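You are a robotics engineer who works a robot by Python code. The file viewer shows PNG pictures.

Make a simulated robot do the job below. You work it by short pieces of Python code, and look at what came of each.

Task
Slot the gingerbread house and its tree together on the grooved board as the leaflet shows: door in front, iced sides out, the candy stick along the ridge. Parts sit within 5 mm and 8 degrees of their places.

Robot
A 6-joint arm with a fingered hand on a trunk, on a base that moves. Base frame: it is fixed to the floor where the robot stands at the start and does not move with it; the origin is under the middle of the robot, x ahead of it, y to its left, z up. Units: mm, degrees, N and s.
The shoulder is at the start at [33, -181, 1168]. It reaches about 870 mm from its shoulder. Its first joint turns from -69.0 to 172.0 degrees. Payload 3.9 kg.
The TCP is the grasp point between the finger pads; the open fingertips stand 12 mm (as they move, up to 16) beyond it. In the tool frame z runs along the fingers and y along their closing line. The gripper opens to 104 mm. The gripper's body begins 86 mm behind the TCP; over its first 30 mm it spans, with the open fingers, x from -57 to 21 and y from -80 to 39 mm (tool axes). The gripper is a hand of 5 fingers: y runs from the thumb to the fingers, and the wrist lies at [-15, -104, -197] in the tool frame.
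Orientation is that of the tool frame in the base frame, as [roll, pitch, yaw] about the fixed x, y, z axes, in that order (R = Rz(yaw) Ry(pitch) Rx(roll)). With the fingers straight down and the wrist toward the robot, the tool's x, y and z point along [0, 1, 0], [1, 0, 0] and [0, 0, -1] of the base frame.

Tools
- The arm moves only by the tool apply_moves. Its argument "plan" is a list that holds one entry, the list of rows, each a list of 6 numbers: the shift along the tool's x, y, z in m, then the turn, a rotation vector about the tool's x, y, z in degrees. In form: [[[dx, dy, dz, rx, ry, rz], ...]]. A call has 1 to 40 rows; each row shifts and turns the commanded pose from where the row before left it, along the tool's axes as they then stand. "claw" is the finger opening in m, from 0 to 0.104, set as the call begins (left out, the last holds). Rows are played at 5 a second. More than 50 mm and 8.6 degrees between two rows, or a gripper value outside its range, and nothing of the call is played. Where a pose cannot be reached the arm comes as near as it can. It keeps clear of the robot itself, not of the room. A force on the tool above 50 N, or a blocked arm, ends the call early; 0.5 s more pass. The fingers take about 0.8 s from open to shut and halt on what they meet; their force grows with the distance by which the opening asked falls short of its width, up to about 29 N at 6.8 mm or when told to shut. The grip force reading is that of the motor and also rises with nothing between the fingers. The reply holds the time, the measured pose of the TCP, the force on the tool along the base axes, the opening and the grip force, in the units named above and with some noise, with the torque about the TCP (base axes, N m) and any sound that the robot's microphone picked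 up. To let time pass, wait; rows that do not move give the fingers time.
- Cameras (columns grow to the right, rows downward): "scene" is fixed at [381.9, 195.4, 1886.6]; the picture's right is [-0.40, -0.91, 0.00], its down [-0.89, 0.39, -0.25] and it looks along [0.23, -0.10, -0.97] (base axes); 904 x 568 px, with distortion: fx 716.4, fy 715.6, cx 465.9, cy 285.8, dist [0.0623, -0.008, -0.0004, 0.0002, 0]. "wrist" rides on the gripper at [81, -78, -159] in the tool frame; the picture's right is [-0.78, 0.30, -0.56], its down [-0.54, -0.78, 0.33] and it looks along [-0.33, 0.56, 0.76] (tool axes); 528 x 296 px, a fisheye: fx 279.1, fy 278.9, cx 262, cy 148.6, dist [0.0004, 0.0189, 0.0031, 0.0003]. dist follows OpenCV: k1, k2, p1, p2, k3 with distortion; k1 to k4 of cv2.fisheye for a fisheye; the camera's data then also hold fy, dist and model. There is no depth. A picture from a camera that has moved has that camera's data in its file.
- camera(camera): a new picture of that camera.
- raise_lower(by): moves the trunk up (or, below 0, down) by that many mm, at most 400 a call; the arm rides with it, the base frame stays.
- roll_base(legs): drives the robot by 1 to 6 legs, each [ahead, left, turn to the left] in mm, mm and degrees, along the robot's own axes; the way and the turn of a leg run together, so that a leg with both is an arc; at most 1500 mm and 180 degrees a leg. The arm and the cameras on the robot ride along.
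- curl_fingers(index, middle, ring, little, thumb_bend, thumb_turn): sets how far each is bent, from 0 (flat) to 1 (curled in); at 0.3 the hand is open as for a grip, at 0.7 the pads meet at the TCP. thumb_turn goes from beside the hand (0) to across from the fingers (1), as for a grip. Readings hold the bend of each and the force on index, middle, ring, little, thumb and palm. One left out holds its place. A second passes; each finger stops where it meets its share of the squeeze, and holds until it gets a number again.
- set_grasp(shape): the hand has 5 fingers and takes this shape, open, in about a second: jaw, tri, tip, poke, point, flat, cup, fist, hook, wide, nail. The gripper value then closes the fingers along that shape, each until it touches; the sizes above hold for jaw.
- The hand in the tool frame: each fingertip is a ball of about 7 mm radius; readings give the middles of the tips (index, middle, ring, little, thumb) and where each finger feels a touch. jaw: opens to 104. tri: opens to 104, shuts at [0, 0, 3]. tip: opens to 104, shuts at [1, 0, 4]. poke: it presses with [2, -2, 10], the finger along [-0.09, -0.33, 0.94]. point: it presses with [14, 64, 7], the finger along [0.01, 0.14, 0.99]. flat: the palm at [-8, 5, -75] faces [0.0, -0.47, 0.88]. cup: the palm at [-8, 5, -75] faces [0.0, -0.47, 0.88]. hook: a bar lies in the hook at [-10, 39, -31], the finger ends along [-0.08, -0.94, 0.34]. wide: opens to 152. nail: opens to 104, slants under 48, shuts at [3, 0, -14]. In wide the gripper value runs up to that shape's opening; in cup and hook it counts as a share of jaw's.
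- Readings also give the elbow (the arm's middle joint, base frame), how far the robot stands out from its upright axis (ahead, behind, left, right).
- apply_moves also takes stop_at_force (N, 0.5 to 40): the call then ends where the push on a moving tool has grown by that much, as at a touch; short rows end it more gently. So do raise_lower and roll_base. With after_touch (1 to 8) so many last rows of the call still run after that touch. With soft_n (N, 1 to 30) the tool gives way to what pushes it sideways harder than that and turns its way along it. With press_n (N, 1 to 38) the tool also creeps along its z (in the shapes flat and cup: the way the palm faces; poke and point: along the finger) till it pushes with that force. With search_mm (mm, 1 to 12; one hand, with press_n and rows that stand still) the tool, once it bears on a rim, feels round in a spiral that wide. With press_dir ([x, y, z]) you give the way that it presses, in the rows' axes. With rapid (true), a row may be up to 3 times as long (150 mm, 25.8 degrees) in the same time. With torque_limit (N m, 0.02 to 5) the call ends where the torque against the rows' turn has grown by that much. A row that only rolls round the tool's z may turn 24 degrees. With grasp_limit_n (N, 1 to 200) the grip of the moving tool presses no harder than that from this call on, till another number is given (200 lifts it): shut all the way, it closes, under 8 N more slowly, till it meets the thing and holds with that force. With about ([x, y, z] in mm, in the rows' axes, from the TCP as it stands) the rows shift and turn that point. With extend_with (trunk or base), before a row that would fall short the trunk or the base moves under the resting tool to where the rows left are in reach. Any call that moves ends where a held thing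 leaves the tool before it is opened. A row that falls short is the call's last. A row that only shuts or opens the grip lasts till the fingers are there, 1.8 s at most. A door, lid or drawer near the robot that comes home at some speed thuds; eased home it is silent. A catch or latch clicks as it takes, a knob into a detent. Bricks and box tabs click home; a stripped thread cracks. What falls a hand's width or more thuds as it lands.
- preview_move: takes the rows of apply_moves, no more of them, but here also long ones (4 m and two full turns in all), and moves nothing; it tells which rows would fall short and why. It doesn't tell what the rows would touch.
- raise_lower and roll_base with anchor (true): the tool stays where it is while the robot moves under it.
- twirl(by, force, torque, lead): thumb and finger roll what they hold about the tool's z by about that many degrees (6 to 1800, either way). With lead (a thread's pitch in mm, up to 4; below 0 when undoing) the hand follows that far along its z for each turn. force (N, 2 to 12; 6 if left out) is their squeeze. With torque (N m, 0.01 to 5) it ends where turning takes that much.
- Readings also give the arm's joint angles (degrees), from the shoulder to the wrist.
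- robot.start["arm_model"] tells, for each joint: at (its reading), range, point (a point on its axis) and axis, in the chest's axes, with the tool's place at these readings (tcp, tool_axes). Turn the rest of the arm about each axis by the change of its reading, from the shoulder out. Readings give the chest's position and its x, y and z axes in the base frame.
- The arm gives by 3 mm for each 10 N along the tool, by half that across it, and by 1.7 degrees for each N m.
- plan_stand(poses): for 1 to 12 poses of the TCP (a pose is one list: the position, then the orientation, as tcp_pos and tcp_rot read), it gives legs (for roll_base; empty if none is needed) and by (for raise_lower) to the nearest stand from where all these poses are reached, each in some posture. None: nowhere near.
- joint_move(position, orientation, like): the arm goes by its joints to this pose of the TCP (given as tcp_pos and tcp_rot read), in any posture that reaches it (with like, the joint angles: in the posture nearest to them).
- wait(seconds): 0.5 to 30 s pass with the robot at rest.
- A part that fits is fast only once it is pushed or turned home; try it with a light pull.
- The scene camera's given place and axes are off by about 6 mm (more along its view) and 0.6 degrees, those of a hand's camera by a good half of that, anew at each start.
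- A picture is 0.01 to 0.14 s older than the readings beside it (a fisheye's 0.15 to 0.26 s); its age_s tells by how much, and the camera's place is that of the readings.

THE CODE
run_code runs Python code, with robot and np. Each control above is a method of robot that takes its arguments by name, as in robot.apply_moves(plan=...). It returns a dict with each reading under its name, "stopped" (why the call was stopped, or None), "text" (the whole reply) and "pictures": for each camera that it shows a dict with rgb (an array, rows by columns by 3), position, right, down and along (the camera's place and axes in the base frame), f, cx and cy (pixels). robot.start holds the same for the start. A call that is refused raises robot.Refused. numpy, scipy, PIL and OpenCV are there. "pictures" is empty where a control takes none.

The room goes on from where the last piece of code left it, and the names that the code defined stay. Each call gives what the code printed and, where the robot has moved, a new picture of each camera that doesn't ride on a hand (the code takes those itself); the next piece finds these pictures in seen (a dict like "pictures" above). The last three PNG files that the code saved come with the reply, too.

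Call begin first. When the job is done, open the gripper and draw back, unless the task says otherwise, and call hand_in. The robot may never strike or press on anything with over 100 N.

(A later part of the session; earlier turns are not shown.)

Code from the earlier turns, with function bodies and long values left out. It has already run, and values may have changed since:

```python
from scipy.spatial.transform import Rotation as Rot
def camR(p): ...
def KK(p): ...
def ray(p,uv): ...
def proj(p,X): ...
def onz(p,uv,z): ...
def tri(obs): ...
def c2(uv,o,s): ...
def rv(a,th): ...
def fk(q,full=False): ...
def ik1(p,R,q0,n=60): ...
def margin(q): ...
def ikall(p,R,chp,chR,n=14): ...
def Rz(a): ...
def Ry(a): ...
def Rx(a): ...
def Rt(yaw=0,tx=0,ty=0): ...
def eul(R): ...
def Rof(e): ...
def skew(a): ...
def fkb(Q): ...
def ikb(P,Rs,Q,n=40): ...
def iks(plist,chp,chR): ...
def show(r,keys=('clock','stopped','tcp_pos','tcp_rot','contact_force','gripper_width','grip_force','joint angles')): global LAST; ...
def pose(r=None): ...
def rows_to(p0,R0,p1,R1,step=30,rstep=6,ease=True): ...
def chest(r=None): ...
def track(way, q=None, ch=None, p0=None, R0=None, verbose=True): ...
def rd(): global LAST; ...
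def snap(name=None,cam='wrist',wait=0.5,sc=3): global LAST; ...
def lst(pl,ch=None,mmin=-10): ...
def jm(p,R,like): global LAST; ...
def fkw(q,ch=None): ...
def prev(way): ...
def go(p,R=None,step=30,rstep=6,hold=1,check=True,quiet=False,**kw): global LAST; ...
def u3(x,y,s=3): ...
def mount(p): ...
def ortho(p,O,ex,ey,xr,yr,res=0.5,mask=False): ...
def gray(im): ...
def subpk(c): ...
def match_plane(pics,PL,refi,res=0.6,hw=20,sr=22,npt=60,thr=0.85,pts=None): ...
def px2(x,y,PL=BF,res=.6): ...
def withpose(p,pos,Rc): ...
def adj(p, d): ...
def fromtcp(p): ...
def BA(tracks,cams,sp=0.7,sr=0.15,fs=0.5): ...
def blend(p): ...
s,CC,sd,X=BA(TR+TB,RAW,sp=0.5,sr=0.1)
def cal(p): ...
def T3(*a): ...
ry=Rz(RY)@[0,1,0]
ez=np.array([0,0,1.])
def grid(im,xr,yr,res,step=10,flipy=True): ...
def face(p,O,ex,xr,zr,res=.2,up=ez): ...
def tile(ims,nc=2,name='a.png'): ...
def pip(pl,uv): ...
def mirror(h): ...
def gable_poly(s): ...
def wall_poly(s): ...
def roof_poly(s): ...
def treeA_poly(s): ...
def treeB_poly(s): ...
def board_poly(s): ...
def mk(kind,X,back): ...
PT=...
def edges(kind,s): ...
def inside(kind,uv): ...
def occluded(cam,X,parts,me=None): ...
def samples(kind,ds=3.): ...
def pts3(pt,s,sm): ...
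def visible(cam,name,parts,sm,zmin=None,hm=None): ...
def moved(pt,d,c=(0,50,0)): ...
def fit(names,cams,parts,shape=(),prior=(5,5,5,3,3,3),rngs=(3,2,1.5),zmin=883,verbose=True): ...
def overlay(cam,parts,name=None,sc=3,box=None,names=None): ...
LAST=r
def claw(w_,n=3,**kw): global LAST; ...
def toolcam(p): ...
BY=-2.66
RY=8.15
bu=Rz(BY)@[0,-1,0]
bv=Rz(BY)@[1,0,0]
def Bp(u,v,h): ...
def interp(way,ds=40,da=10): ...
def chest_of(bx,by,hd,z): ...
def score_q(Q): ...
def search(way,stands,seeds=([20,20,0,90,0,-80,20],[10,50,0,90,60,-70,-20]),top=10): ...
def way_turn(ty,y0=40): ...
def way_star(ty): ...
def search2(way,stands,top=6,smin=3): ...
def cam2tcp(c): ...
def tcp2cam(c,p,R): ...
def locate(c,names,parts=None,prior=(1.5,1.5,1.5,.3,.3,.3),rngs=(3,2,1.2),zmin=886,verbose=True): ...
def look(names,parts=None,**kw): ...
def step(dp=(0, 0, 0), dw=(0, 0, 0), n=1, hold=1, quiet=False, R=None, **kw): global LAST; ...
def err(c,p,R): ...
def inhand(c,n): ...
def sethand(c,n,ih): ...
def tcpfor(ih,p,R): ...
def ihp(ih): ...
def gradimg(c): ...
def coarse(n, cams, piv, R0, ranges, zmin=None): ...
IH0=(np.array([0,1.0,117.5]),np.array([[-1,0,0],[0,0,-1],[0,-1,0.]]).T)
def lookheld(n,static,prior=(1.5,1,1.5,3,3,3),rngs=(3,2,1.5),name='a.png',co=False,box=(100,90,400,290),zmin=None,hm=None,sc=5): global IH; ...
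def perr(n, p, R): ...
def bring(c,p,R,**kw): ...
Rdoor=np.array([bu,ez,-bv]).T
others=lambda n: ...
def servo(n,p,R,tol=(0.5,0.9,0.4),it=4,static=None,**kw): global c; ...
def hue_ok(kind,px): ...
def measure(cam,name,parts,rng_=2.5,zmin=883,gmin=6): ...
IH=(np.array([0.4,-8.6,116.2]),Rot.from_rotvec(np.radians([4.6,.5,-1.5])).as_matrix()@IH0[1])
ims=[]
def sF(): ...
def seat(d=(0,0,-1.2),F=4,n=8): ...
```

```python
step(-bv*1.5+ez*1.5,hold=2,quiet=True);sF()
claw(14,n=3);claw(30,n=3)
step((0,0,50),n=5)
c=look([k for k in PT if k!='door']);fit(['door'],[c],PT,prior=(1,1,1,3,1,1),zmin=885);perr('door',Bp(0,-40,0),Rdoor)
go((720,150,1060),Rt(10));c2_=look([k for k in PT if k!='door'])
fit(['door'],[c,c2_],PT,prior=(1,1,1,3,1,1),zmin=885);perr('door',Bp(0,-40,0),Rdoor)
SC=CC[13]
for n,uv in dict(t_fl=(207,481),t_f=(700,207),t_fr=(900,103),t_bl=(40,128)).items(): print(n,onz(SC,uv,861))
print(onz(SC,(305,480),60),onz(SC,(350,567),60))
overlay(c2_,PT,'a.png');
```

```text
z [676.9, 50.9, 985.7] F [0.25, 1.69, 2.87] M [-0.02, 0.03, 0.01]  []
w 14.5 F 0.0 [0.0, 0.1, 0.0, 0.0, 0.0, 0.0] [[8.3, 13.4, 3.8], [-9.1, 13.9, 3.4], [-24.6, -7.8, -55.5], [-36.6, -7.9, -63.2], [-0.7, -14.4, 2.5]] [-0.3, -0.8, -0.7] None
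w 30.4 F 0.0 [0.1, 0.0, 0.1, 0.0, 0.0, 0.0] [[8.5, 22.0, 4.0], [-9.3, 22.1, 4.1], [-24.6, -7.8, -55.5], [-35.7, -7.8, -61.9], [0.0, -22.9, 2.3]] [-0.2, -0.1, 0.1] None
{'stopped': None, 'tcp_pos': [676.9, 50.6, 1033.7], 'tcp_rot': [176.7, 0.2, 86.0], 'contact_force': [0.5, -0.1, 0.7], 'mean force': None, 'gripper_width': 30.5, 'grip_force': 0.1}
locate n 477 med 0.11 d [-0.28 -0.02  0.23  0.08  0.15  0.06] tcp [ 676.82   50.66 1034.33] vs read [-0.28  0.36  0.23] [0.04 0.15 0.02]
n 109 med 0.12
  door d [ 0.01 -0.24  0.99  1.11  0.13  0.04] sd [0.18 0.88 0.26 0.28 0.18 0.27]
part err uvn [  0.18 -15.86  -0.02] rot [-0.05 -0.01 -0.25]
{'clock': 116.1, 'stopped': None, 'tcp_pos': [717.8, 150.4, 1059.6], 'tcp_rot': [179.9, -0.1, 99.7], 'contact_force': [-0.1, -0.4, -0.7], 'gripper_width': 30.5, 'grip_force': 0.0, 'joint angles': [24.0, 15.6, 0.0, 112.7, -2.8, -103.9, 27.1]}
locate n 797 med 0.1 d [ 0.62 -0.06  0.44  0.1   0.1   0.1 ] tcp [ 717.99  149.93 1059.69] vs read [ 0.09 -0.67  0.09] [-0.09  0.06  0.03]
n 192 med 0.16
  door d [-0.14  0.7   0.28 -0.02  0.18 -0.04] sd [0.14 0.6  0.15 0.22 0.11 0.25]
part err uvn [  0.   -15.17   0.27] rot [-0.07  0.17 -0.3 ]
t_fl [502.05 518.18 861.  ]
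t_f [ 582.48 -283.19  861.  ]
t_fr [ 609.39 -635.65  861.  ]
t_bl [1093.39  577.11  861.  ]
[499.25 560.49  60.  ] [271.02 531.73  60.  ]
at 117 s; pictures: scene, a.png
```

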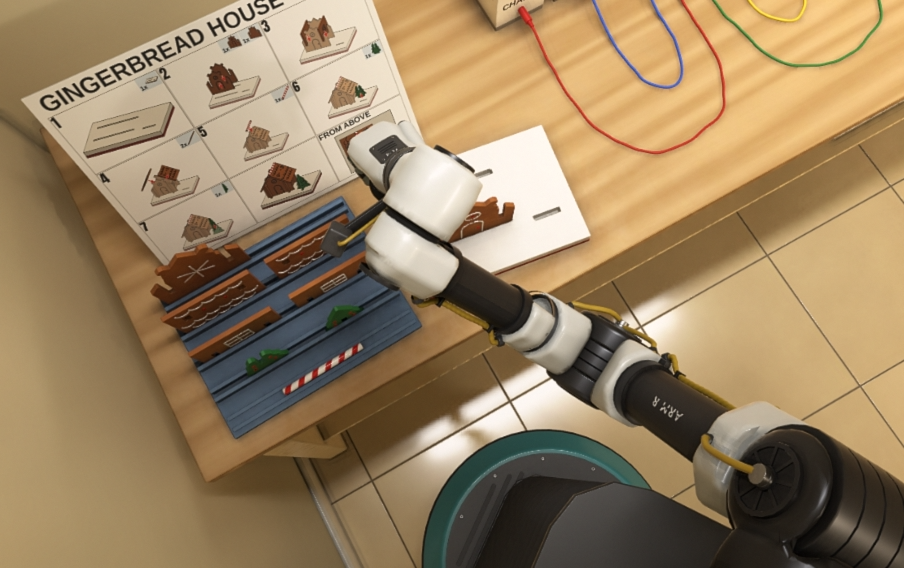

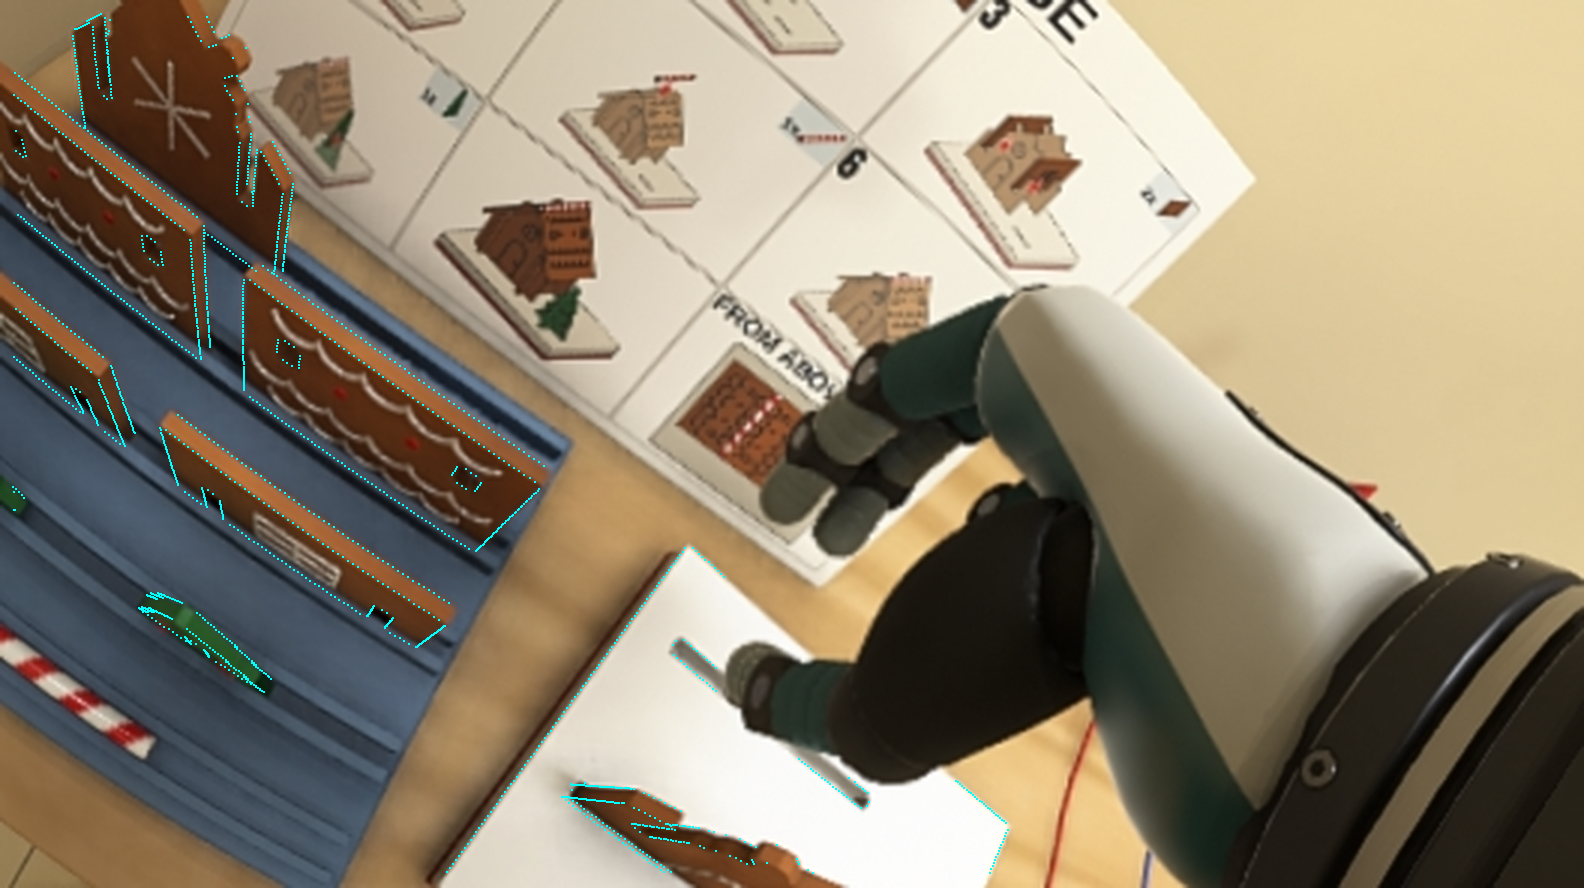

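```python
STANDS=[(bx,by,hd,z) for bx in (150,190,230) for by in (-240,-180,-120,-60,0,60,120,180) for hd in (35,45,55,65,75,85) for z in (1270,1335)]
def way_turn(ty,y0=40): return [((790,130,1020),Rt(y0,-4,ty)),((765,60,1020),Rt(100,-4,ty)),(Bp(0,45,135),Rt(BY+180,-4,ty)),(Bp(0,40,100),Rt(BY+180,-4,ty))]
for ty in (-30,-40):
    print(ty,'turn');search(way_turn(ty,RY),STANDS,top=4)
    pk=[((783,274,983),Rt(RY,-4,ty)),((783,274,1020),Rt(RY,-4,ty))]
    print(ty,'pick+turn');search(pk+way_turn(ty,RY),STANDS,top=4)
    print(ty,'pick');search(pk+way_turn(ty,RY)[:1],STANDS,top=4)
```

```text
-30 turn
(190, -180, 65, 1335) 10.5 [ 42.   5.  60. -46. -95.  37.] [  22.   50.   76.   97. -100. -122.]
(190, -240, 65, 1335) 8.1 [ 54.   2.  37. -48. -88.  46.] [  35.   40.   65.   84. -105. -123.]
(230, -240, 65, 1335) 8.1 [ 49.  -2.  47. -51. -94.  44.] [  26.   41.   79.   89. -100. -116.]
(230, -240, 65, 1270) 8.0 [  53.   -2.   55.  -52. -100.   36.] [  29.   47.   88.   97. -101. -107.]
-30 pick+turn
(190, 0, 45, 1335) -4.2 [ 47. -14.  41. -58. -81.  42.] [  28.   42.   76.   91. -117. -130.]
(190, -60, 45, 1270) -7.6 [ 64. -17.  25. -57. -84.  47.] [  38.   37.   80.   92. -120. -118.]
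(150, 0, 45, 1335) -8.8 [ 55. -10.  27. -56. -76.  47.] [  40.   38.   58.   79. -121. -140.]
(230, -60, 45, 1335) -9.7 [ 57. -19.  21. -61. -81.  55.] [  27.   35.   85.   88. -115. -121.]
-30 pick
(150, -60, 65, 1335) 15.2 [ 50.   6.  38. -45. -84.  46.] [  26.   20.   83.  -32. -100.   31.]
(150, 120, 55, 1335) 14.1 [ 27.   8.  78. -40. -90.  29.] [   8.   32.  105.  -16. -101.   32.]
(150, 180, 55, 1335) 13.7 [ 19.  15.  89. -33. -93.  28.] [-10.  53. 114.   2. -99.  50.]
(150, 60, 55, 1335) 13.1 [ 36.   3.  64. -45. -87.  33.] [ 18.  20.  96. -28. -98.  25.]
-40 turn
(150, -180, 65, 1335) 10.9 [ 52.   7.  37. -51. -89.  40.] [  27.   51.   63.  101.  -99. -137.]
(190, -240, 65, 1270) 10.6 [ 63.   1.  32. -55. -96.  39.] [  29.   50.   79.  102.  -96. -120.]
(150, -240, 65, 1270) 8.8 [ 73.   4.  11. -54. -87.  46.] [  39.   47.   64.   96. -103. -127.]
(230, -240, 65, 1335) 6.6 [ 56.  -3.  29. -56. -94.  47.] [  20.   46.   83.   98.  -90. -123.]
-40 pick+turn
(190, 0, 45, 1335) -4.7 [ 55. -14.  22. -64. -82.  48.] [  24.   46.   76.  100. -109. -138.]
(190, 60, 35, 1335) -11.0 [ 47. -20.  34. -69. -80.  40.] [  34.   36.   67.   89. -121. -143.]
(230, -60, 45, 1270) -11.1 [ 66. -21.  16. -64. -89.  49.] [  24.   46.   94.  106. -105. -120.]
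(150, 60, 35, 1335) -11.2 [ 59. -16.  13. -66. -74.  48.] [  49.   32.   44.   73. -123. -157.]
-40 pick
(150, 120, 55, 1335) 14.9 [ 30.   6.  69. -49. -90.  27.] [  12.   25.   98.  -30. -100.   23.]
(150, 180, 55, 1335) 12.8 [ 21.  12.  81. -44. -92.  24.] [  -1.   39.  107.  -17. -102.   32.]
(150, 0, 65, 1335) 11.9 [ 42.   8.  48. -49. -90.  39.] [  20.   23.   87.  -34. -103.   27.]
(190, -60, 65, 1335) 11.6 [ 51.   2.  33. -54. -90.  46.] [  26.   12.   81.  -46. -103.   26.]
at 117 s; pictures: none, as the robot has not moved
```

```python
def gpose(n,u,v,tx=-4,ty=0,flip=False):
    # grip pose: pad middle (tool z=2.5) at (u,v) on the plate
    pt=PT[n];R=pt['R']@IH0[1].T
    if flip: R=R@Rz(180)
    R=R@Ry(ty)@Rx(tx)
    return pt['p']+pt['R']@[u,v,0]-R@[0,0.5,2.5],R
g,Rg=gpose('star',0,112,ty=15);print(g,eul(Rg))
track([((775,300,1050),Rg),(g+[0,0,50],Rg),(g,Rg),(g-ry*160,Rg)])
print(prev([((775,300,1050),Rg),(g+[0,0,50],Rg),(g,Rg),(g-ry*160,Rg)])['text'])
go((775,300,1050),Rg);go(g+[0,0,45],Rg)
c=look(list(PT));print(err(c,g+[0,0,45],Rg));overlay(c,PT,'a.png');
```

```text
[761.68 419.33 980.38] [176.01 -15.    98.13]
[ 775.  300. 1050.] margin 15 err 0.0 [ 37.   3.  87.  -8. -82.  35.]
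[ 761.68  419.33 1030.38] margin 14 err 0.0 [ 47.  -9.  63. -21. -69.  43.]
[761.68 419.33 980.38] margin 14 err 0.0 [ 44.  -9.  58. -22. -61.  45.]
[784.22 260.92 980.38] margin 16 err 0.0 [ 29.   8.  86.  -3. -72.  37.]
every row is in reach
fingertips at the last pose, as now bent (base frame): [[806.0, 273.0, 980.0], [808.0, 255.0, 975.0], [780.0, 221.0, 1027.0], [780.0, 208.0, 1030.0], [762.0, 258.0, 975.0]]
{'clock': 118.5, 'stopped': None, 'tcp_pos': [775.6, 298.9, 1047.6], 'tcp_rot': [176.2, -14.8, 98.1], 'contact_force': [1.0, -1.2, 0.3], 'gripper_width': 30.5, 'grip_force': 0.0, 'joint angles': [37.0, 2.9, 0.0, 86.9, -8.0, -81.8, 35.0]}
{'clock': 120.3, 'stopped': None, 'tcp_pos': [759.9, 420.6, 1027.7], 'tcp_rot': [176.0, -15.1, 98.4], 'contact_force': [0.3, -0.1, -0.2], 'gripper_width': 30.5, 'grip_force': 0.0, 'joint angles': [46.3, -9.5, 0.0, 63.4, -21.6, -68.8, 42.6]}
locate n 172 med 0.12 d [ 0.66  0.54 -0.27 -0.02 -0.23 -0.05] tcp [ 760.44  419.4  1028.05] vs read [ 0.74 -1.6   0.35] [-0.18 -0.19 -0.23]
(array([ 1.24, -0.07, -2.68]), array([-0.02,  0.18, -0.03]))
at 121 s; pictures: scene, a.png
```

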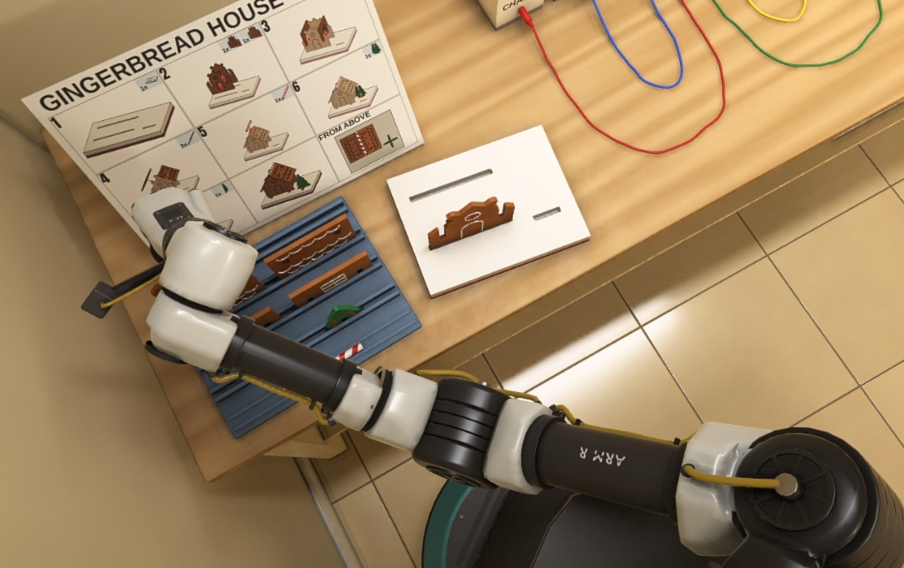

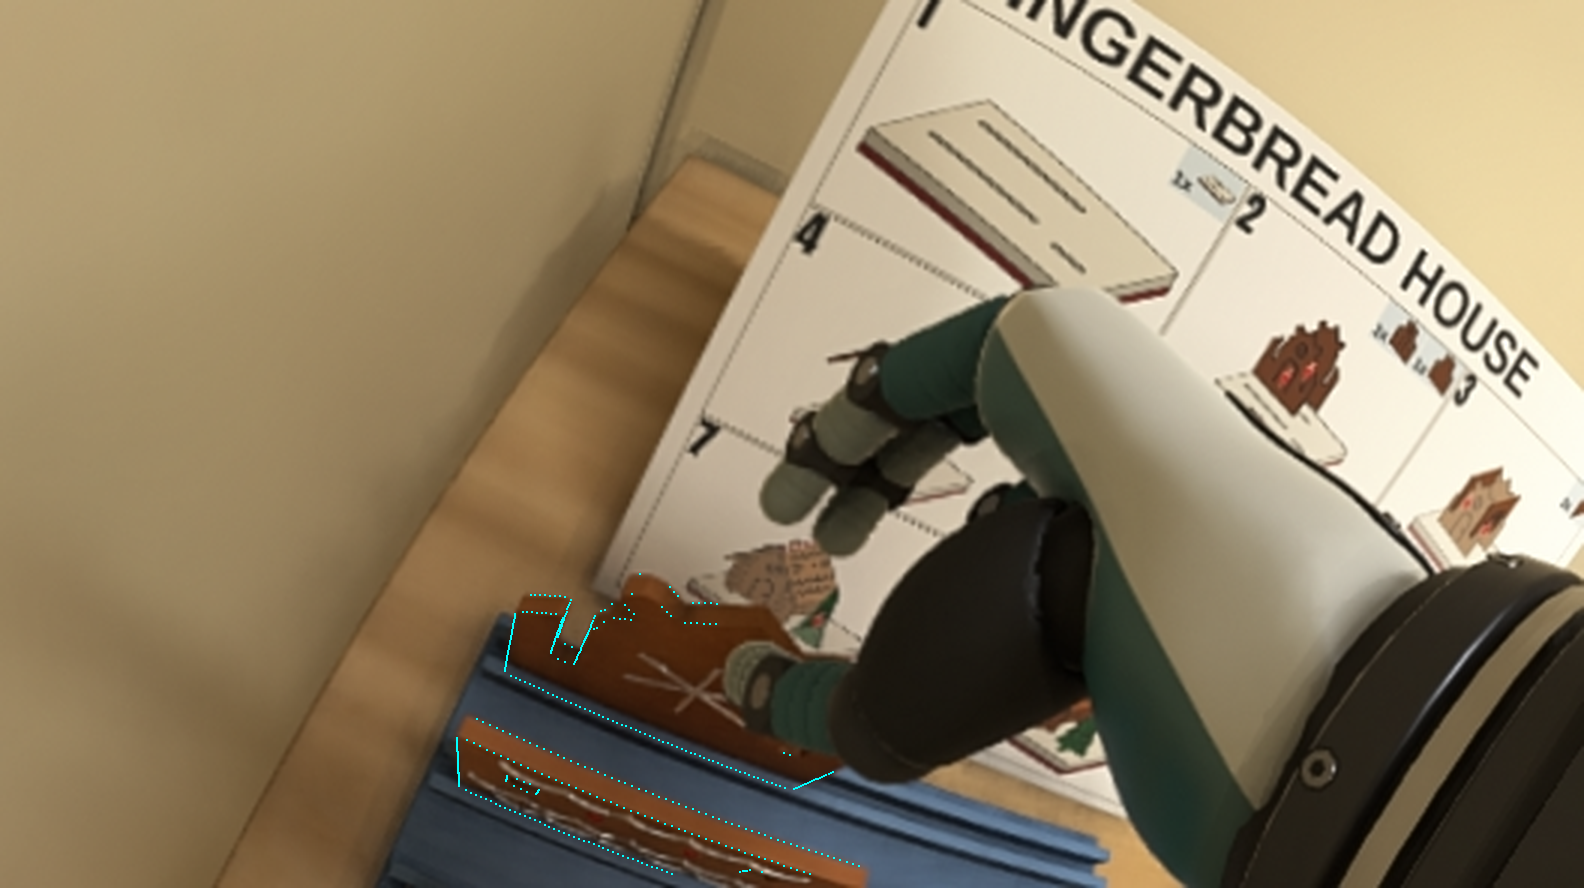

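```python
def grasp(n,g,Rg,F=15,static=None):
    global c,IH
    dp,dw=err(c,g,Rg);r=step(dp,dw,n=max(2,int(np.linalg.norm(dp)/9)),stop_at_force=6,hold=2)
    if r['stopped']: raise RuntimeError('stopped on descent')
    c=look(static or list(PT));dp,dw=err(c,g,Rg);print(dp,dw)
    if np.abs(dp).max()>0.8: step(dp,hold=2,quiet=True)
    claw(13,n=3,grasp_limit_n=F);claw(0,n=5,grasp_limit_n=F)
    c=look([k for k in (static or PT) if k!=n]);IH=inhand(c,n);ihp(IH)
rx=Rz(RY)@[1,0,0];ry=Rz(RY)@[0,1,0]
grasp('star',g,Rg)
step((0,0,5),n=2);sF()
r=step(-ry*150,n=15,stop_at_force=5,hold=2);sF()
c=lookheld('star',others('star'),zmin=886,co=True)
```

```text
{'stopped': None, 'tcp_pos': [763.5, 419.7, 979.6], 'tcp_rot': [176.0, -15.2, 98.3], 'contact_force': [-0.6, 0.2, -0.1], 'mean force': [-0.2, -0.33, 0.18], 'gripper_width': 30.5, 'grip_force': 0.1}
locate n 168 med 0.14 d [ 0.14  0.23 -0.1   0.07 -0.13  0.01] tcp [762.59 418.89 979.9 ] vs read [ 0.59 -1.21 -0.1 ] [-0.13 -0.04 -0.15]
[-0.91  0.44  0.48] [ 0.03  0.04 -0.02]
w 13.8 F 0.1 [0.1, 0.0, 0.0, 0.0, 0.0, 0.0] [[9.2, 12.0, 4.1], [-8.2, 13.0, 3.7], [-25.0, -6.7, -55.3], [-35.7, -7.8, -61.9], [0.5, -13.3, 2.6]] [0.1, 0.1, 0.1] None
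w 3.4 F 14.9 [7.1, 6.3, 0.0, 0.1, 13.5, 0.0] [[8.9, 8.5, 4.0], [-9.3, 8.5, 2.3], [-24.6, -6.8, -63.5], [-35.9, -6.8, -68.6], [-0.4, -9.5, 3.4]] [0.4, -0.5, 0.8] None
locate n 111 med 0.09 d [ 0.94  0.06 -0.06  0.02 -0.23  0.09] tcp [761.27 419.44 980.46] vs read [ 1.07 -1.06  0.36] [-0.26 -0.05  0.02]
inhand [-29.06  -6.91 110.5 ] rot [  4.1  -14.93  -0.55]
{'stopped': None, 'tcp_pos': [762.0, 419.4, 985.6], 'tcp_rot': [175.9, -15.1, 98.2], 'contact_force': [0.4, -0.1, -0.5], 'mean force': None, 'gripper_width': 3.0, 'grip_force': 14.8}
  z [762.0, 419.4, 985.6] F [0.4, -0.1, -0.5] M [-0.01, 0.02, -0.02]  []
{'stopped': None, 'tcp_pos': [782.9, 269.6, 983.9], 'tcp_rot': [175.9, -15.2, 98.2], 'contact_force': [0.0, 1.3, 0.2], 'mean force': [-0.15, -0.01, -0.72], 'gripper_width': 3.2, 'grip_force': 15.2}
  z [782.9, 269.6, 983.9] F [-0.15, -0.01, -0.72] M [-0.01, -0.03, 0.02]  []
locate n 389 med 0.11 d [-0.43 -0.17 -0.62 -0.02 -0.02  0.07] tcp [782.3  270.39 985.08] vs read [-0.7   0.79  1.28] [-0.07 -0.01  0.02]
coarse (np.float64(0.0), np.float64(1.0), np.float64(0.0))
n 85 med 0.21
  star d [ 0.09 -0.09  0.02  0.73  0.09 -0.23] sd [0.11 0.75 0.25 0.27 0.21 0.23]
inhand [-27.08  -6.29 111.14] rot [  3.39 -13.7   -0.76]
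at 136 s; pictures: scene, a.png
```

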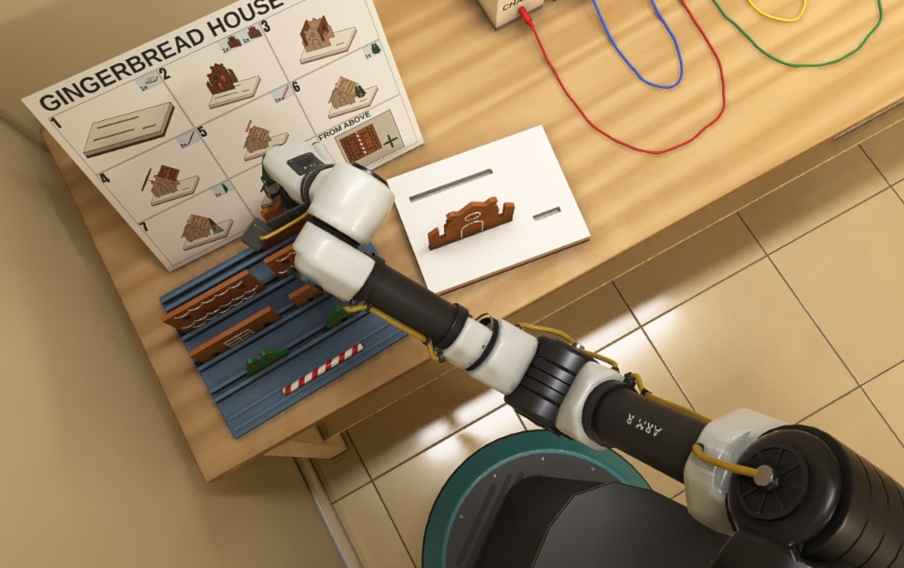

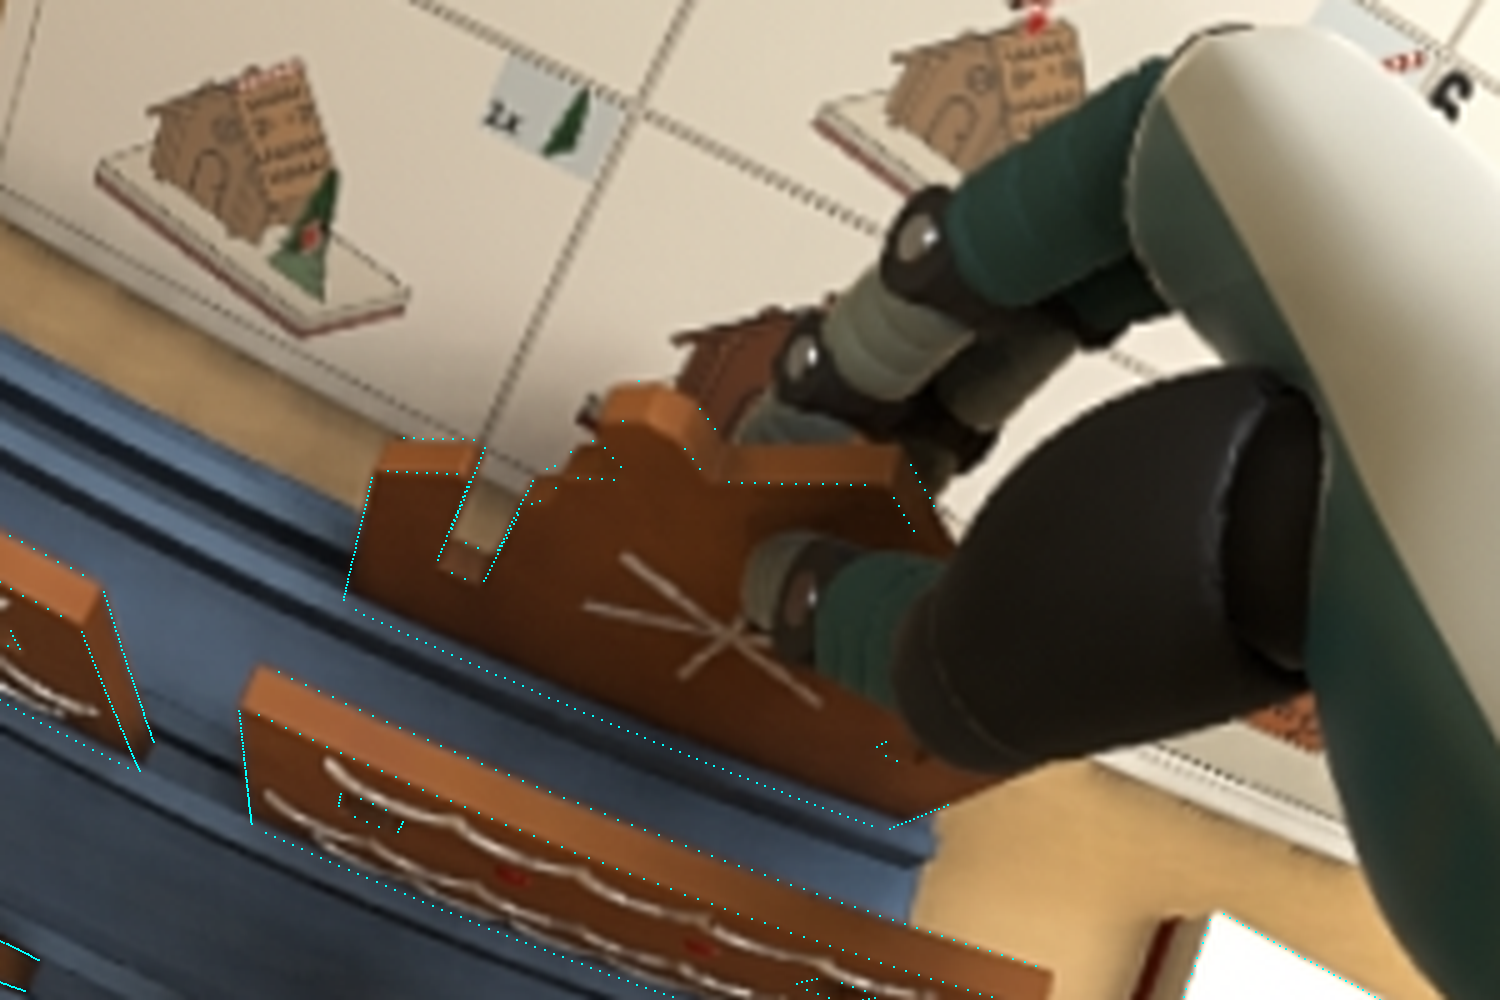

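```python
seat((0,0,-1.5),F=1.5)
claw(14,n=3);claw(30,n=3)
step((0,0,60),n=4)
c=look(others('star'));PT['star']['p'][2]=866;fit(['star'],[c],PT,prior=(2,.01,1,3,1,2));print(PT['star']['p'])
go((740,170,1070),Rt(8,-4));c2_=look(others('star'));fit(['star'],[c,c2_],PT,prior=(2,.01,1,3,1,2));print(PT['star']['p'],PT['star']['R'])
def base_to(x,y,h,order='tr',**kw):
    global LAST
    x0,y0,h0=LAST['robot x, y, heading']
    if order=='tr':
        d=Rz(-h0)@[x-x0,y-y0,0];legs=[[d[0],d[1],0],[0,0,h-h0]]
    else:
        d=Rz(-h)@[x-x0,y-y0,0];legs=[[0,0,h-h0],[d[0],d[1],0]]
    legs=[[float(v) for v in l] for l in legs if np.abs(l).max()>1]
    LAST=robot.roll_base(legs=legs,**kw);show(LAST,('stopped','tcp_pos','tcp_rot','robot x, y, heading','chest position','joint angles','contact_force'))
base_to(165,-60,65)
c=look(list(PT),rngs=(6,3,2,1.2),prior=(5,5,5,1,1,1));overlay(c,PT,'a.png');
```

```text
z [783.5, 271.8, 984.2] F [-0.09, 0.3, -0.7] M [-0.01, 0.0, -0.01]  []
  z [783.9, 271.1, 981.8] F [0.19, -0.21, -0.54] M [0.03, 0.01, -0.06]  []
  z [783.1, 271.5, 980.8] F [0.15, -0.08, -0.63] M [-0.01, 0.02, -0.01]  []
  z [783.4, 271.7, 979.9] F [-0.07, 0.55, 0.97] M [-0.01, -0.01, -0.03]  []
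  z [783.2, 271.9, 979.8] F [0.39, -1.25, 3.11] M [0.0, 0.02, -0.01]  []
w 13.3 F 0.1 [0.1, 0.1, 0.0, 0.1, 0.1, 0.0] [[8.7, 13.1, 4.3], [-7.4, 13.6, 4.1], [-25.0, -5.5, -55.4], [-36.6, -8.2, -62.6], [-0.9, -14.9, 3.0]] [0.4, 0.2, 1.0] None
w 28.7 F 0.1 [0.0, 0.0, 0.0, 0.1, 0.0, 0.1] [[9.6, 22.0, 4.4], [-7.2, 20.9, 4.2], [-25.2, -7.4, -54.9], [-36.6, -8.2, -62.6], [-0.4, -22.4, 2.5]] [-0.4, 0.9, -0.1] None
{'stopped': None, 'tcp_pos': [781.1, 271.8, 1036.6], 'tcp_rot': [176.0, -15.2, 98.2], 'contact_force': [0.0, 0.3, -0.3], 'mean force': None, 'gripper_width': 28.7, 'grip_force': 0.1}
locate n 412 med 0.13 d [ 0.61  0.02 -0.37 -0.05 -0.09  0.02] tcp [ 782.39  270.32 1037.66] vs read [ 1.29 -1.58  1.06] [-0.08 -0.15  0.02]
n 83 med 0.24
  star d [ 0.67 -0.   -0.45 -0.67  0.07  1.24] sd [0.14 0.01 0.21 0.25 0.2  0.3 ]
[783.66 271.74 865.97]
{'clock': 148.6, 'stopped': None, 'tcp_pos': [741.5, 168.9, 1070.0], 'tcp_rot': [175.9, -0.1, 98.2], 'contact_force': [0.2, -0.2, 0.2], 'gripper_width': 29.0, 'grip_force': 0.0, 'joint angles': [27.7, 12.3, 0.0, 107.8, -8.6, -99.1, 26.0]}
locate n 640 med 0.1 d [ 0.09  0.06 -0.24  0.03  0.02  0.06] tcp [ 741.39  168.76 1070.59] vs read [-0.21 -0.34  0.59] [-0.07 -0.02 -0.  ]
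n 237 med 0.17
  star d [ 0.21 -0.   -0.08  0.    0.02  0.05] sd [0.08 0.01 0.14 0.14 0.12 0.14]
[783.78 271.51 865.97] [[ 0.15 -0.   -0.99]
 [-0.99 -0.   -0.15]
 [-0.    1.   -0.  ]]
{'stopped': None, 'tcp_pos': [701.3, 259.1, 1071.4], 'tcp_rot': [176.0, 0.0, 122.8], 'robot x, y, heading': [165.1, -64.3, 64.8], 'chest position': [155.9, -90.2, 1323.8], 'joint angles': [27.7, 12.3, 0.0, 107.8, -8.6, -99.3, 25.9], 'contact_force': [-0.5, 0.2, -0.2]}
locate n 716 med 0.11 d [ 0.24  1.79 -0.04 -0.08 -0.14 -0.11] tcp [ 701.27  257.58 1070.66] vs read [ 0.07 -1.72 -0.64] [ 0.1  -0.21 -0.09]
at 153 s; pictures: scene, a.png
```

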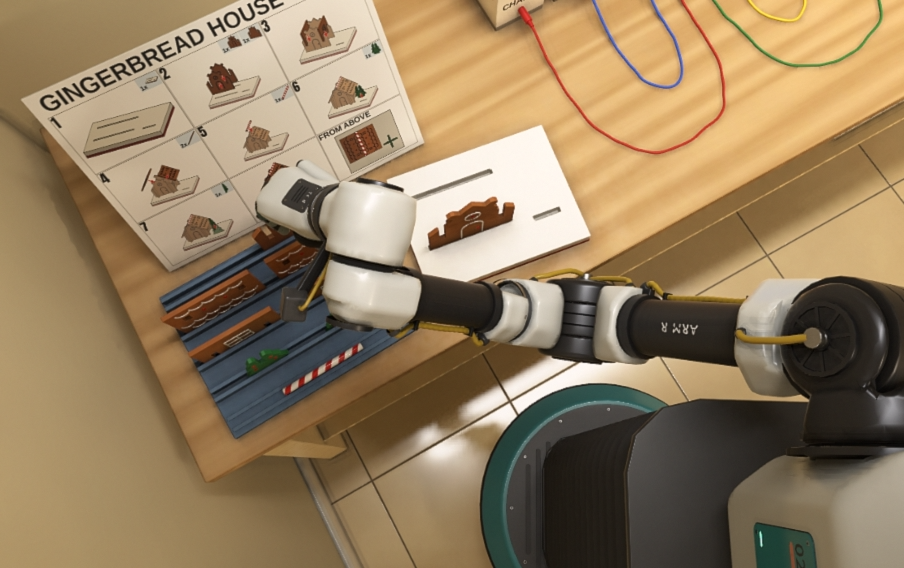

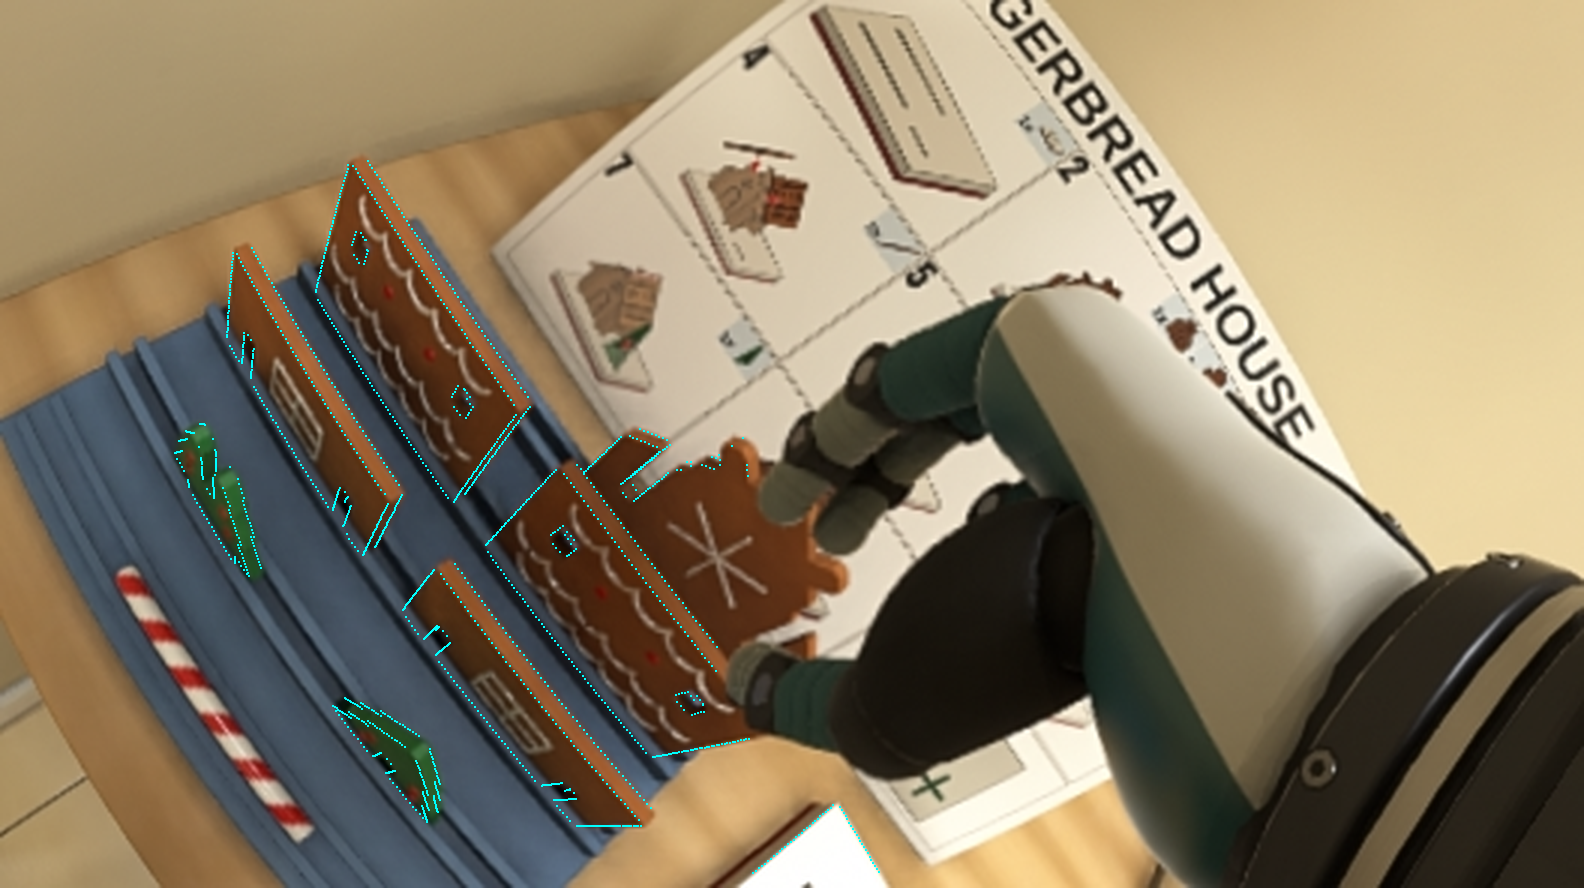

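```python
g,Rg=gpose('star',0,112,ty=-30);print(g,eul(Rg))
w_=[(g+[0,0,50],Rg),(g,Rg),(g+[0,0,40],Rg),(g+[0,0,40]-ry*130,Rg)]
track(w_);print(prev(w_)['text'])
go(g+[0,0,45],Rg)
c=look(list(PT));print(err(c,g+[0,0,45],Rg))
grasp('star',g,Rg,F=18)
step((0,0,20),n=4,stop_at_force=8);step((0,0,20),n=2)
c=lookheld('star',others('star'),co=True)
```

```text
[782.85 272.37 980.1 ] [175.93  29.88  98.46]
[ 782.85  272.37 1030.1 ] margin 17 err 0.0 [ 49.   6.  52. -45. -92.  36.]
[782.85 272.37 980.1 ] margin 26 err 0.0 [ 47.   5.  46. -45. -86.  42.]
[ 782.85  272.37 1020.1 ] margin 24 err 0.0 [ 48.   6.  51. -45. -91.  37.]
[ 801.28  143.68 1020.1 ] margin 16 err 0.0 [ 29.  18.  83. -32. -99.  28.]
every row is in reach
fingertips at the last pose, as now bent (base frame): [[822.0, 153.0, 1013.0], [824.0, 138.0, 1022.0], [789.0, 147.0, 1079.0], [789.0, 141.0, 1091.0], [779.0, 137.0, 1016.0]]
{'clock': 154.7, 'stopped': None, 'tcp_pos': [782.4, 272.9, 1025.8], 'tcp_rot': [175.8, 29.9, 98.1], 'contact_force': [-0.4, -0.4, -0.1], 'gripper_width': 29.0, 'grip_force': 0.1, 'joint angles': [47.9, 5.4, 0.0, 53.2, -45.3, -92.1, 36.2]}
locate n 536 med 0.12 d [-1.13  0.18  0.19  0.03 -0.09 -0.01] tcp [ 782.97  271.74 1025.51] vs read [ 0.47 -1.46 -0.39] [-0.09 -0.01 -0.01]
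(array([-0.12,  0.63, -0.41]), array([0.09, 0.13, 0.3 ]))
{'stopped': None, 'tcp_pos': [782.3, 272.2, 980.3], 'tcp_rot': [175.9, 30.0, 98.7], 'contact_force': [-0.2, 0.7, 0.4], 'mean force': [0.38, -0.2, -0.18], 'gripper_width': 29.0, 'grip_force': 0.1}
locate n 448 med 0.16 d [ 0.14  0.17  0.49  0.01 -0.07 -0.09] tcp [783.12 272.13 980.7 ] vs read [ 0.82 -0.17  0.4 ] [ 0.02 -0.05 -0.05]
[-0.27  0.24 -0.6 ] [ 0.09  0.09 -0.21]
w 13.3 F 0.1 [0.0, 0.2, 0.0, 0.0, 0.1, 0.1] [[7.9, 13.5, 3.7], [-8.4, 14.1, 4.2], [-25.2, -7.4, -54.9], [-36.6, -8.2, -62.6], [-0.2, -13.9, 3.7]] [-0.2, -0.3, -0.2] None
w 2.8 F 17.4 [8.0, 8.5, 0.1, 0.0, 16.5, 0.0] [[7.7, 9.2, 4.3], [-7.8, 8.6, 2.8], [-24.6, -7.2, -62.6], [-35.7, -7.2, -67.5], [0.0, -7.9, 3.1]] [-1.1, 0.8, -0.1] None
locate n 342 med 0.13 d [ 0.28  0.37  0.51 -0.02 -0.05 -0.11] tcp [782.86 271.54 980.36] vs read [ 0.86 -0.26  0.46] [ 0.07 -0.05 -0.03]
inhand [56.94 -6.32 99.02] rot [ 4.06 30.04  1.25]
{'stopped': None, 'tcp_pos': [783.7, 272.8, 999.2], 'tcp_rot': [175.9, 30.0, 98.7], 'contact_force': [0.3, -0.3, -1.0], 'mean force': None, 'gripper_width': 2.8, 'grip_force': 18.3}
{'stopped': None, 'tcp_pos': [782.6, 272.1, 1020.8], 'tcp_rot': [176.0, 29.8, 98.8], 'contact_force': [-0.1, -0.3, 0.1], 'mean force': None, 'gripper_width': 2.8, 'grip_force': 18.1}
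locate n 385 med 0.12 d [-0.53  0.49 -0.04 -0.03 -0.08 -0.04] tcp [ 782.3   272.45 1020.27] vs read [-0.3   0.25 -0.43] [ 0.03 -0.08 -0.03]
coarse (np.float64(0.0), np.float64(-2.0), np.float64(1.5))
n 185 med 0.2
  star d [-0.02 -0.18 -0.27 -0.13  0.28 -0.58] sd [0.34 0.42 0.25 0.13 0.12 0.18]
inhand [ 54.26  -4.7  100.86] rot [ 3.69 28.69  2.49]
at 164 s; pictures: scene, a.png
```

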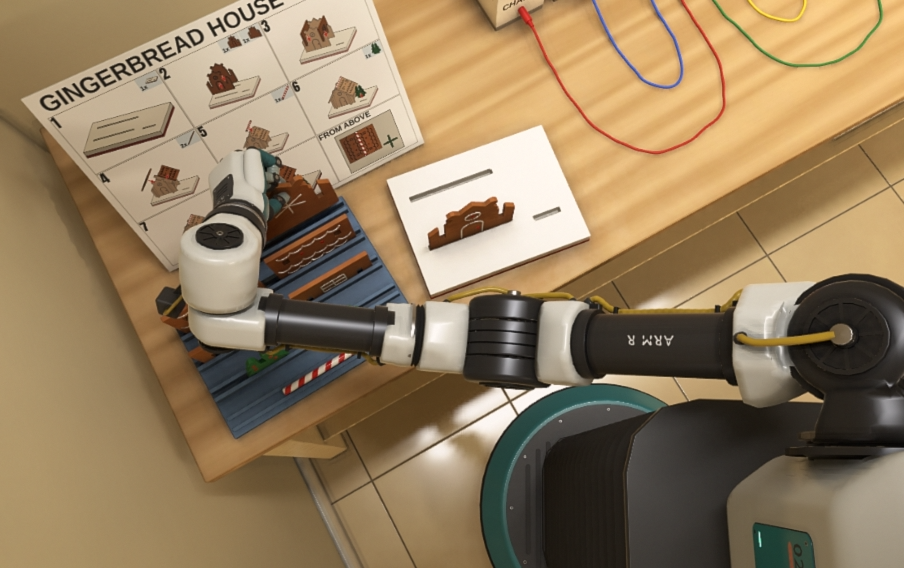

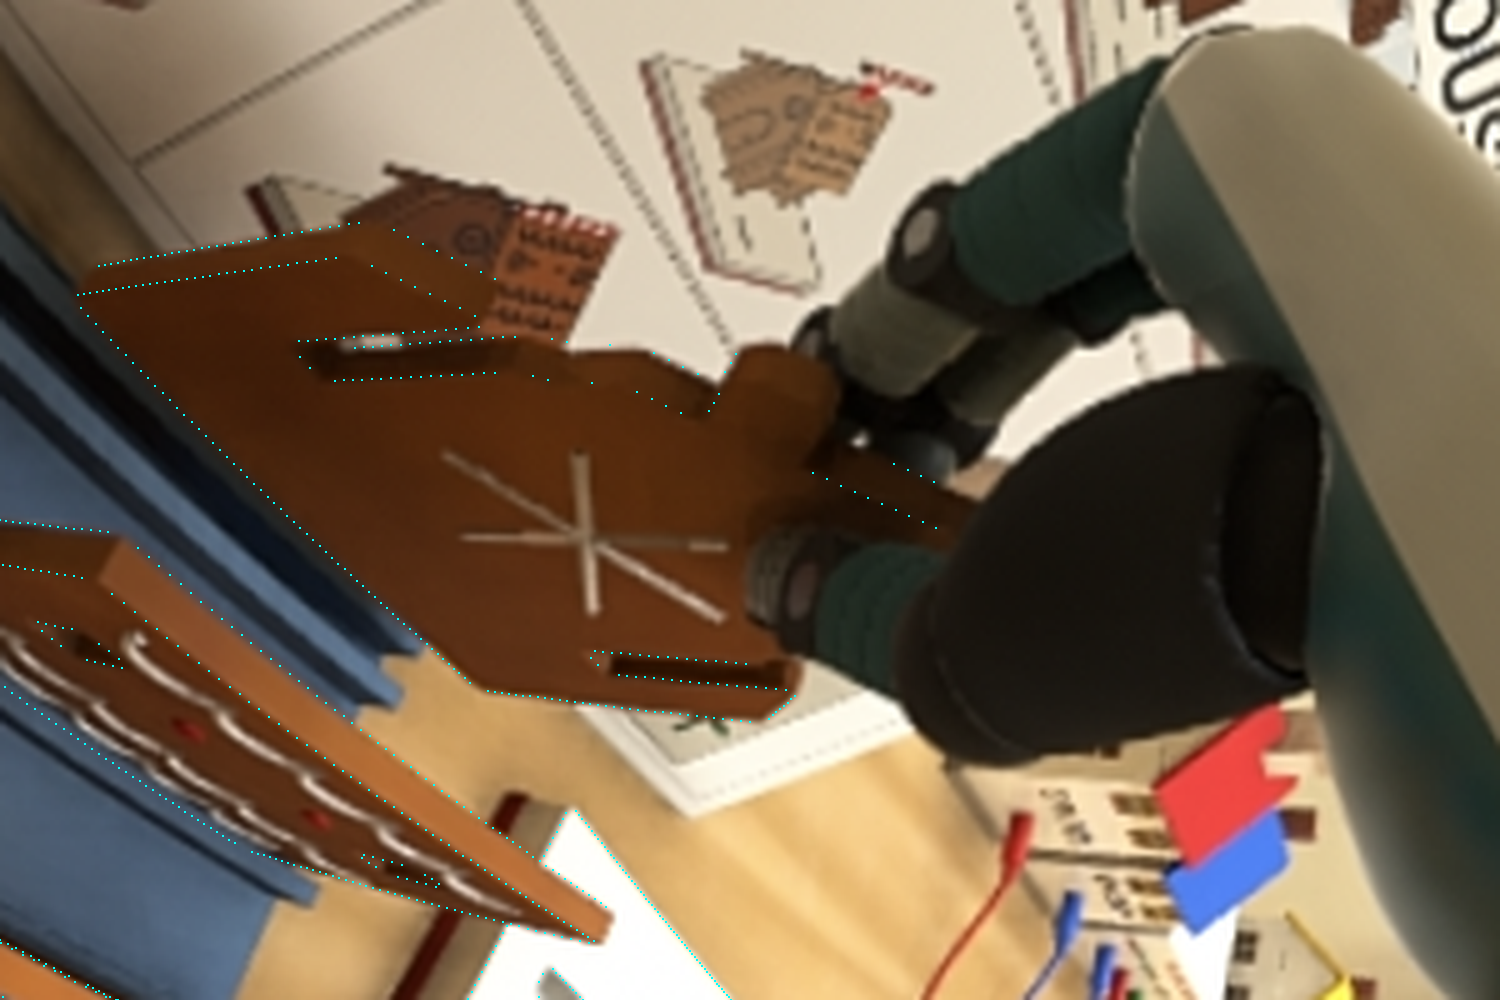

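```python
base_to(188,-180,64.8)
Rstar=np.array([-bu,ez,bv]).T
def Rpart(yaw): return Rz(yaw)@np.array([[0,-1,0],[0,0,1],[-1,0,0.]]).T
wp=[((775,70,905),Rpart(8)),((765,55,905),Rpart(60)),((765,50,905),Rpart(120)),(Bp(0,42,20),Rstar),(Bp(0,40,-15),Rstar)]
w_=[tcpfor(IH,*x) for x in wp]
track(w_);print(prev(w_)['text'])
```

```text
{'stopped': None, 'tcp_pos': [806.7, 157.1, 1019.9], 'tcp_rot': [176.0, 30.0, 98.7], 'robot x, y, heading': [191.7, -177.9, 65.2], 'chest position': [182.5, -203.8, 1323.5], 'joint angles': [47.6, 5.2, 0.0, 52.8, -45.2, -91.4, 36.4], 'contact_force': [0.1, 0.7, -0.9]}
[ 773.68   70.77 1019.62] margin 14 err 0.0 [  30.    9.   84.  -40. -101.   28.]
[ 763.58   54.44 1019.62] margin 16 err 0.0 [  7.  27. 117.  -1. -84.  -1.]
[ 764.78   48.49 1019.62] margin 22 err 39.6 [-26.  93. 115.  85. -17. -43.]
[ 760.18   46.24 1017.88] margin 4 err 99.0 [  26.   53.   78.  100. -105. -119.]
[758.18  46.33 982.88] margin 10 err 0.0 [  25.   50.   76.   96. -104. -123.]
would fall short: row 16, 17, 18, 19, 20, 21, 22, 23, 24, 25, 26 (row 16: the arm can't take that pose from this posture; short by 1.0 mm and 7.0 degrees; another posture of the arm reaches the last pose; with extend_with the robot looks for a place from which the rows are in reach)
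fingertips at the last pose, as now bent (base frame): [[749.0, 41.0, 976.0], [749.0, 55.0, 984.0], [766.0, 36.0, 1052.0], [768.0, 45.0, 1062.0], [766.0, 48.0, 980.0]]
at 166 s; pictures: scene
```

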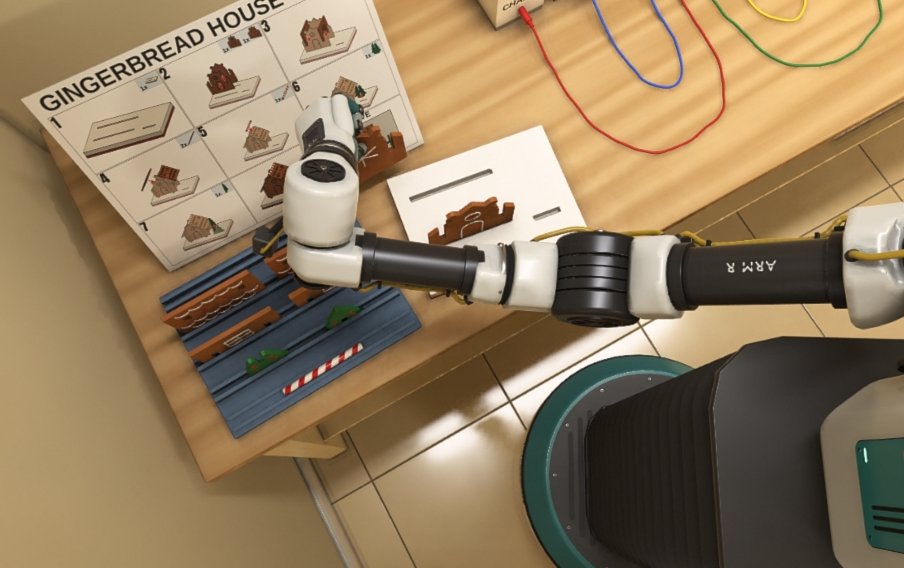

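```python
def evalways(ways,q0=None,ch=None,nseg=10):
    chp,chR=ch or chest();Q=np.tile(np.array(LAST['joint angles'] if q0 is None else q0,float),(len(ways),1));sc=np.full(len(Q),99.);sv=np.full(len(Q),999.)
    for j in range(1,len(ways[0])):
        P0=np.array([w[j-1][0] for w in ways]);P1=np.array([w[j][0] for w in ways]);R0=np.array([w[j-1][1] for w in ways]);R1=np.array([w[j][1] for w in ways])
        w_=Rot.from_matrix(R0.transpose(0,2,1)@R1).as_rotvec()
        for k in np.linspace(0,1,nseg+1)[1:]:
            Qn,e=ikb((P0+(P1-P0)*k-chp)@chR,chR.T@R0@Rot.from_rotvec(w_*k).as_matrix(),Q,8)
            sc[(np.abs(Qn-Q).max(1)>30)|(e>1)]=-99;Q=Qn;sc=np.minimum(sc,score_q(Q))
    return sc,Q
cands=[(x,y,z) for x in (755,770,785,800) for y in (-40,0,40,80,120) for z in (905,940,980,1020)]
ways=[[pose()]+[tcpfor(IH,*w) for w in [((785,90,905),Rpart(8)),(m,Rpart(60)),(m,Rpart(100)),(m,Rpart(140)),(Bp(0,45,22),Rstar)]] for m in cands]
sc,Q=evalways(ways)
for i in np.argsort(-sc)[:14]: print(cands[i],sc[i].round(1))
```

```text
(755, 120, 980) 9.0
(785, 120, 905) 9.0
(770, 120, 940) 9.0
(770, 120, 980) 9.0
(770, 120, 905) 9.0
(755, 80, 905) 9.0
(755, 120, 905) 9.0
(755, 120, 940) 9.0
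(770, 80, 940) 9.0
(800, 120, 980) 9.0
(800, 120, 940) 9.0
(755, 120, 1020) 9.0
(800, 120, 905) 9.0
(800, 120, 1020) 9.0
at 166 s; pictures: none, as the robot has not moved
```

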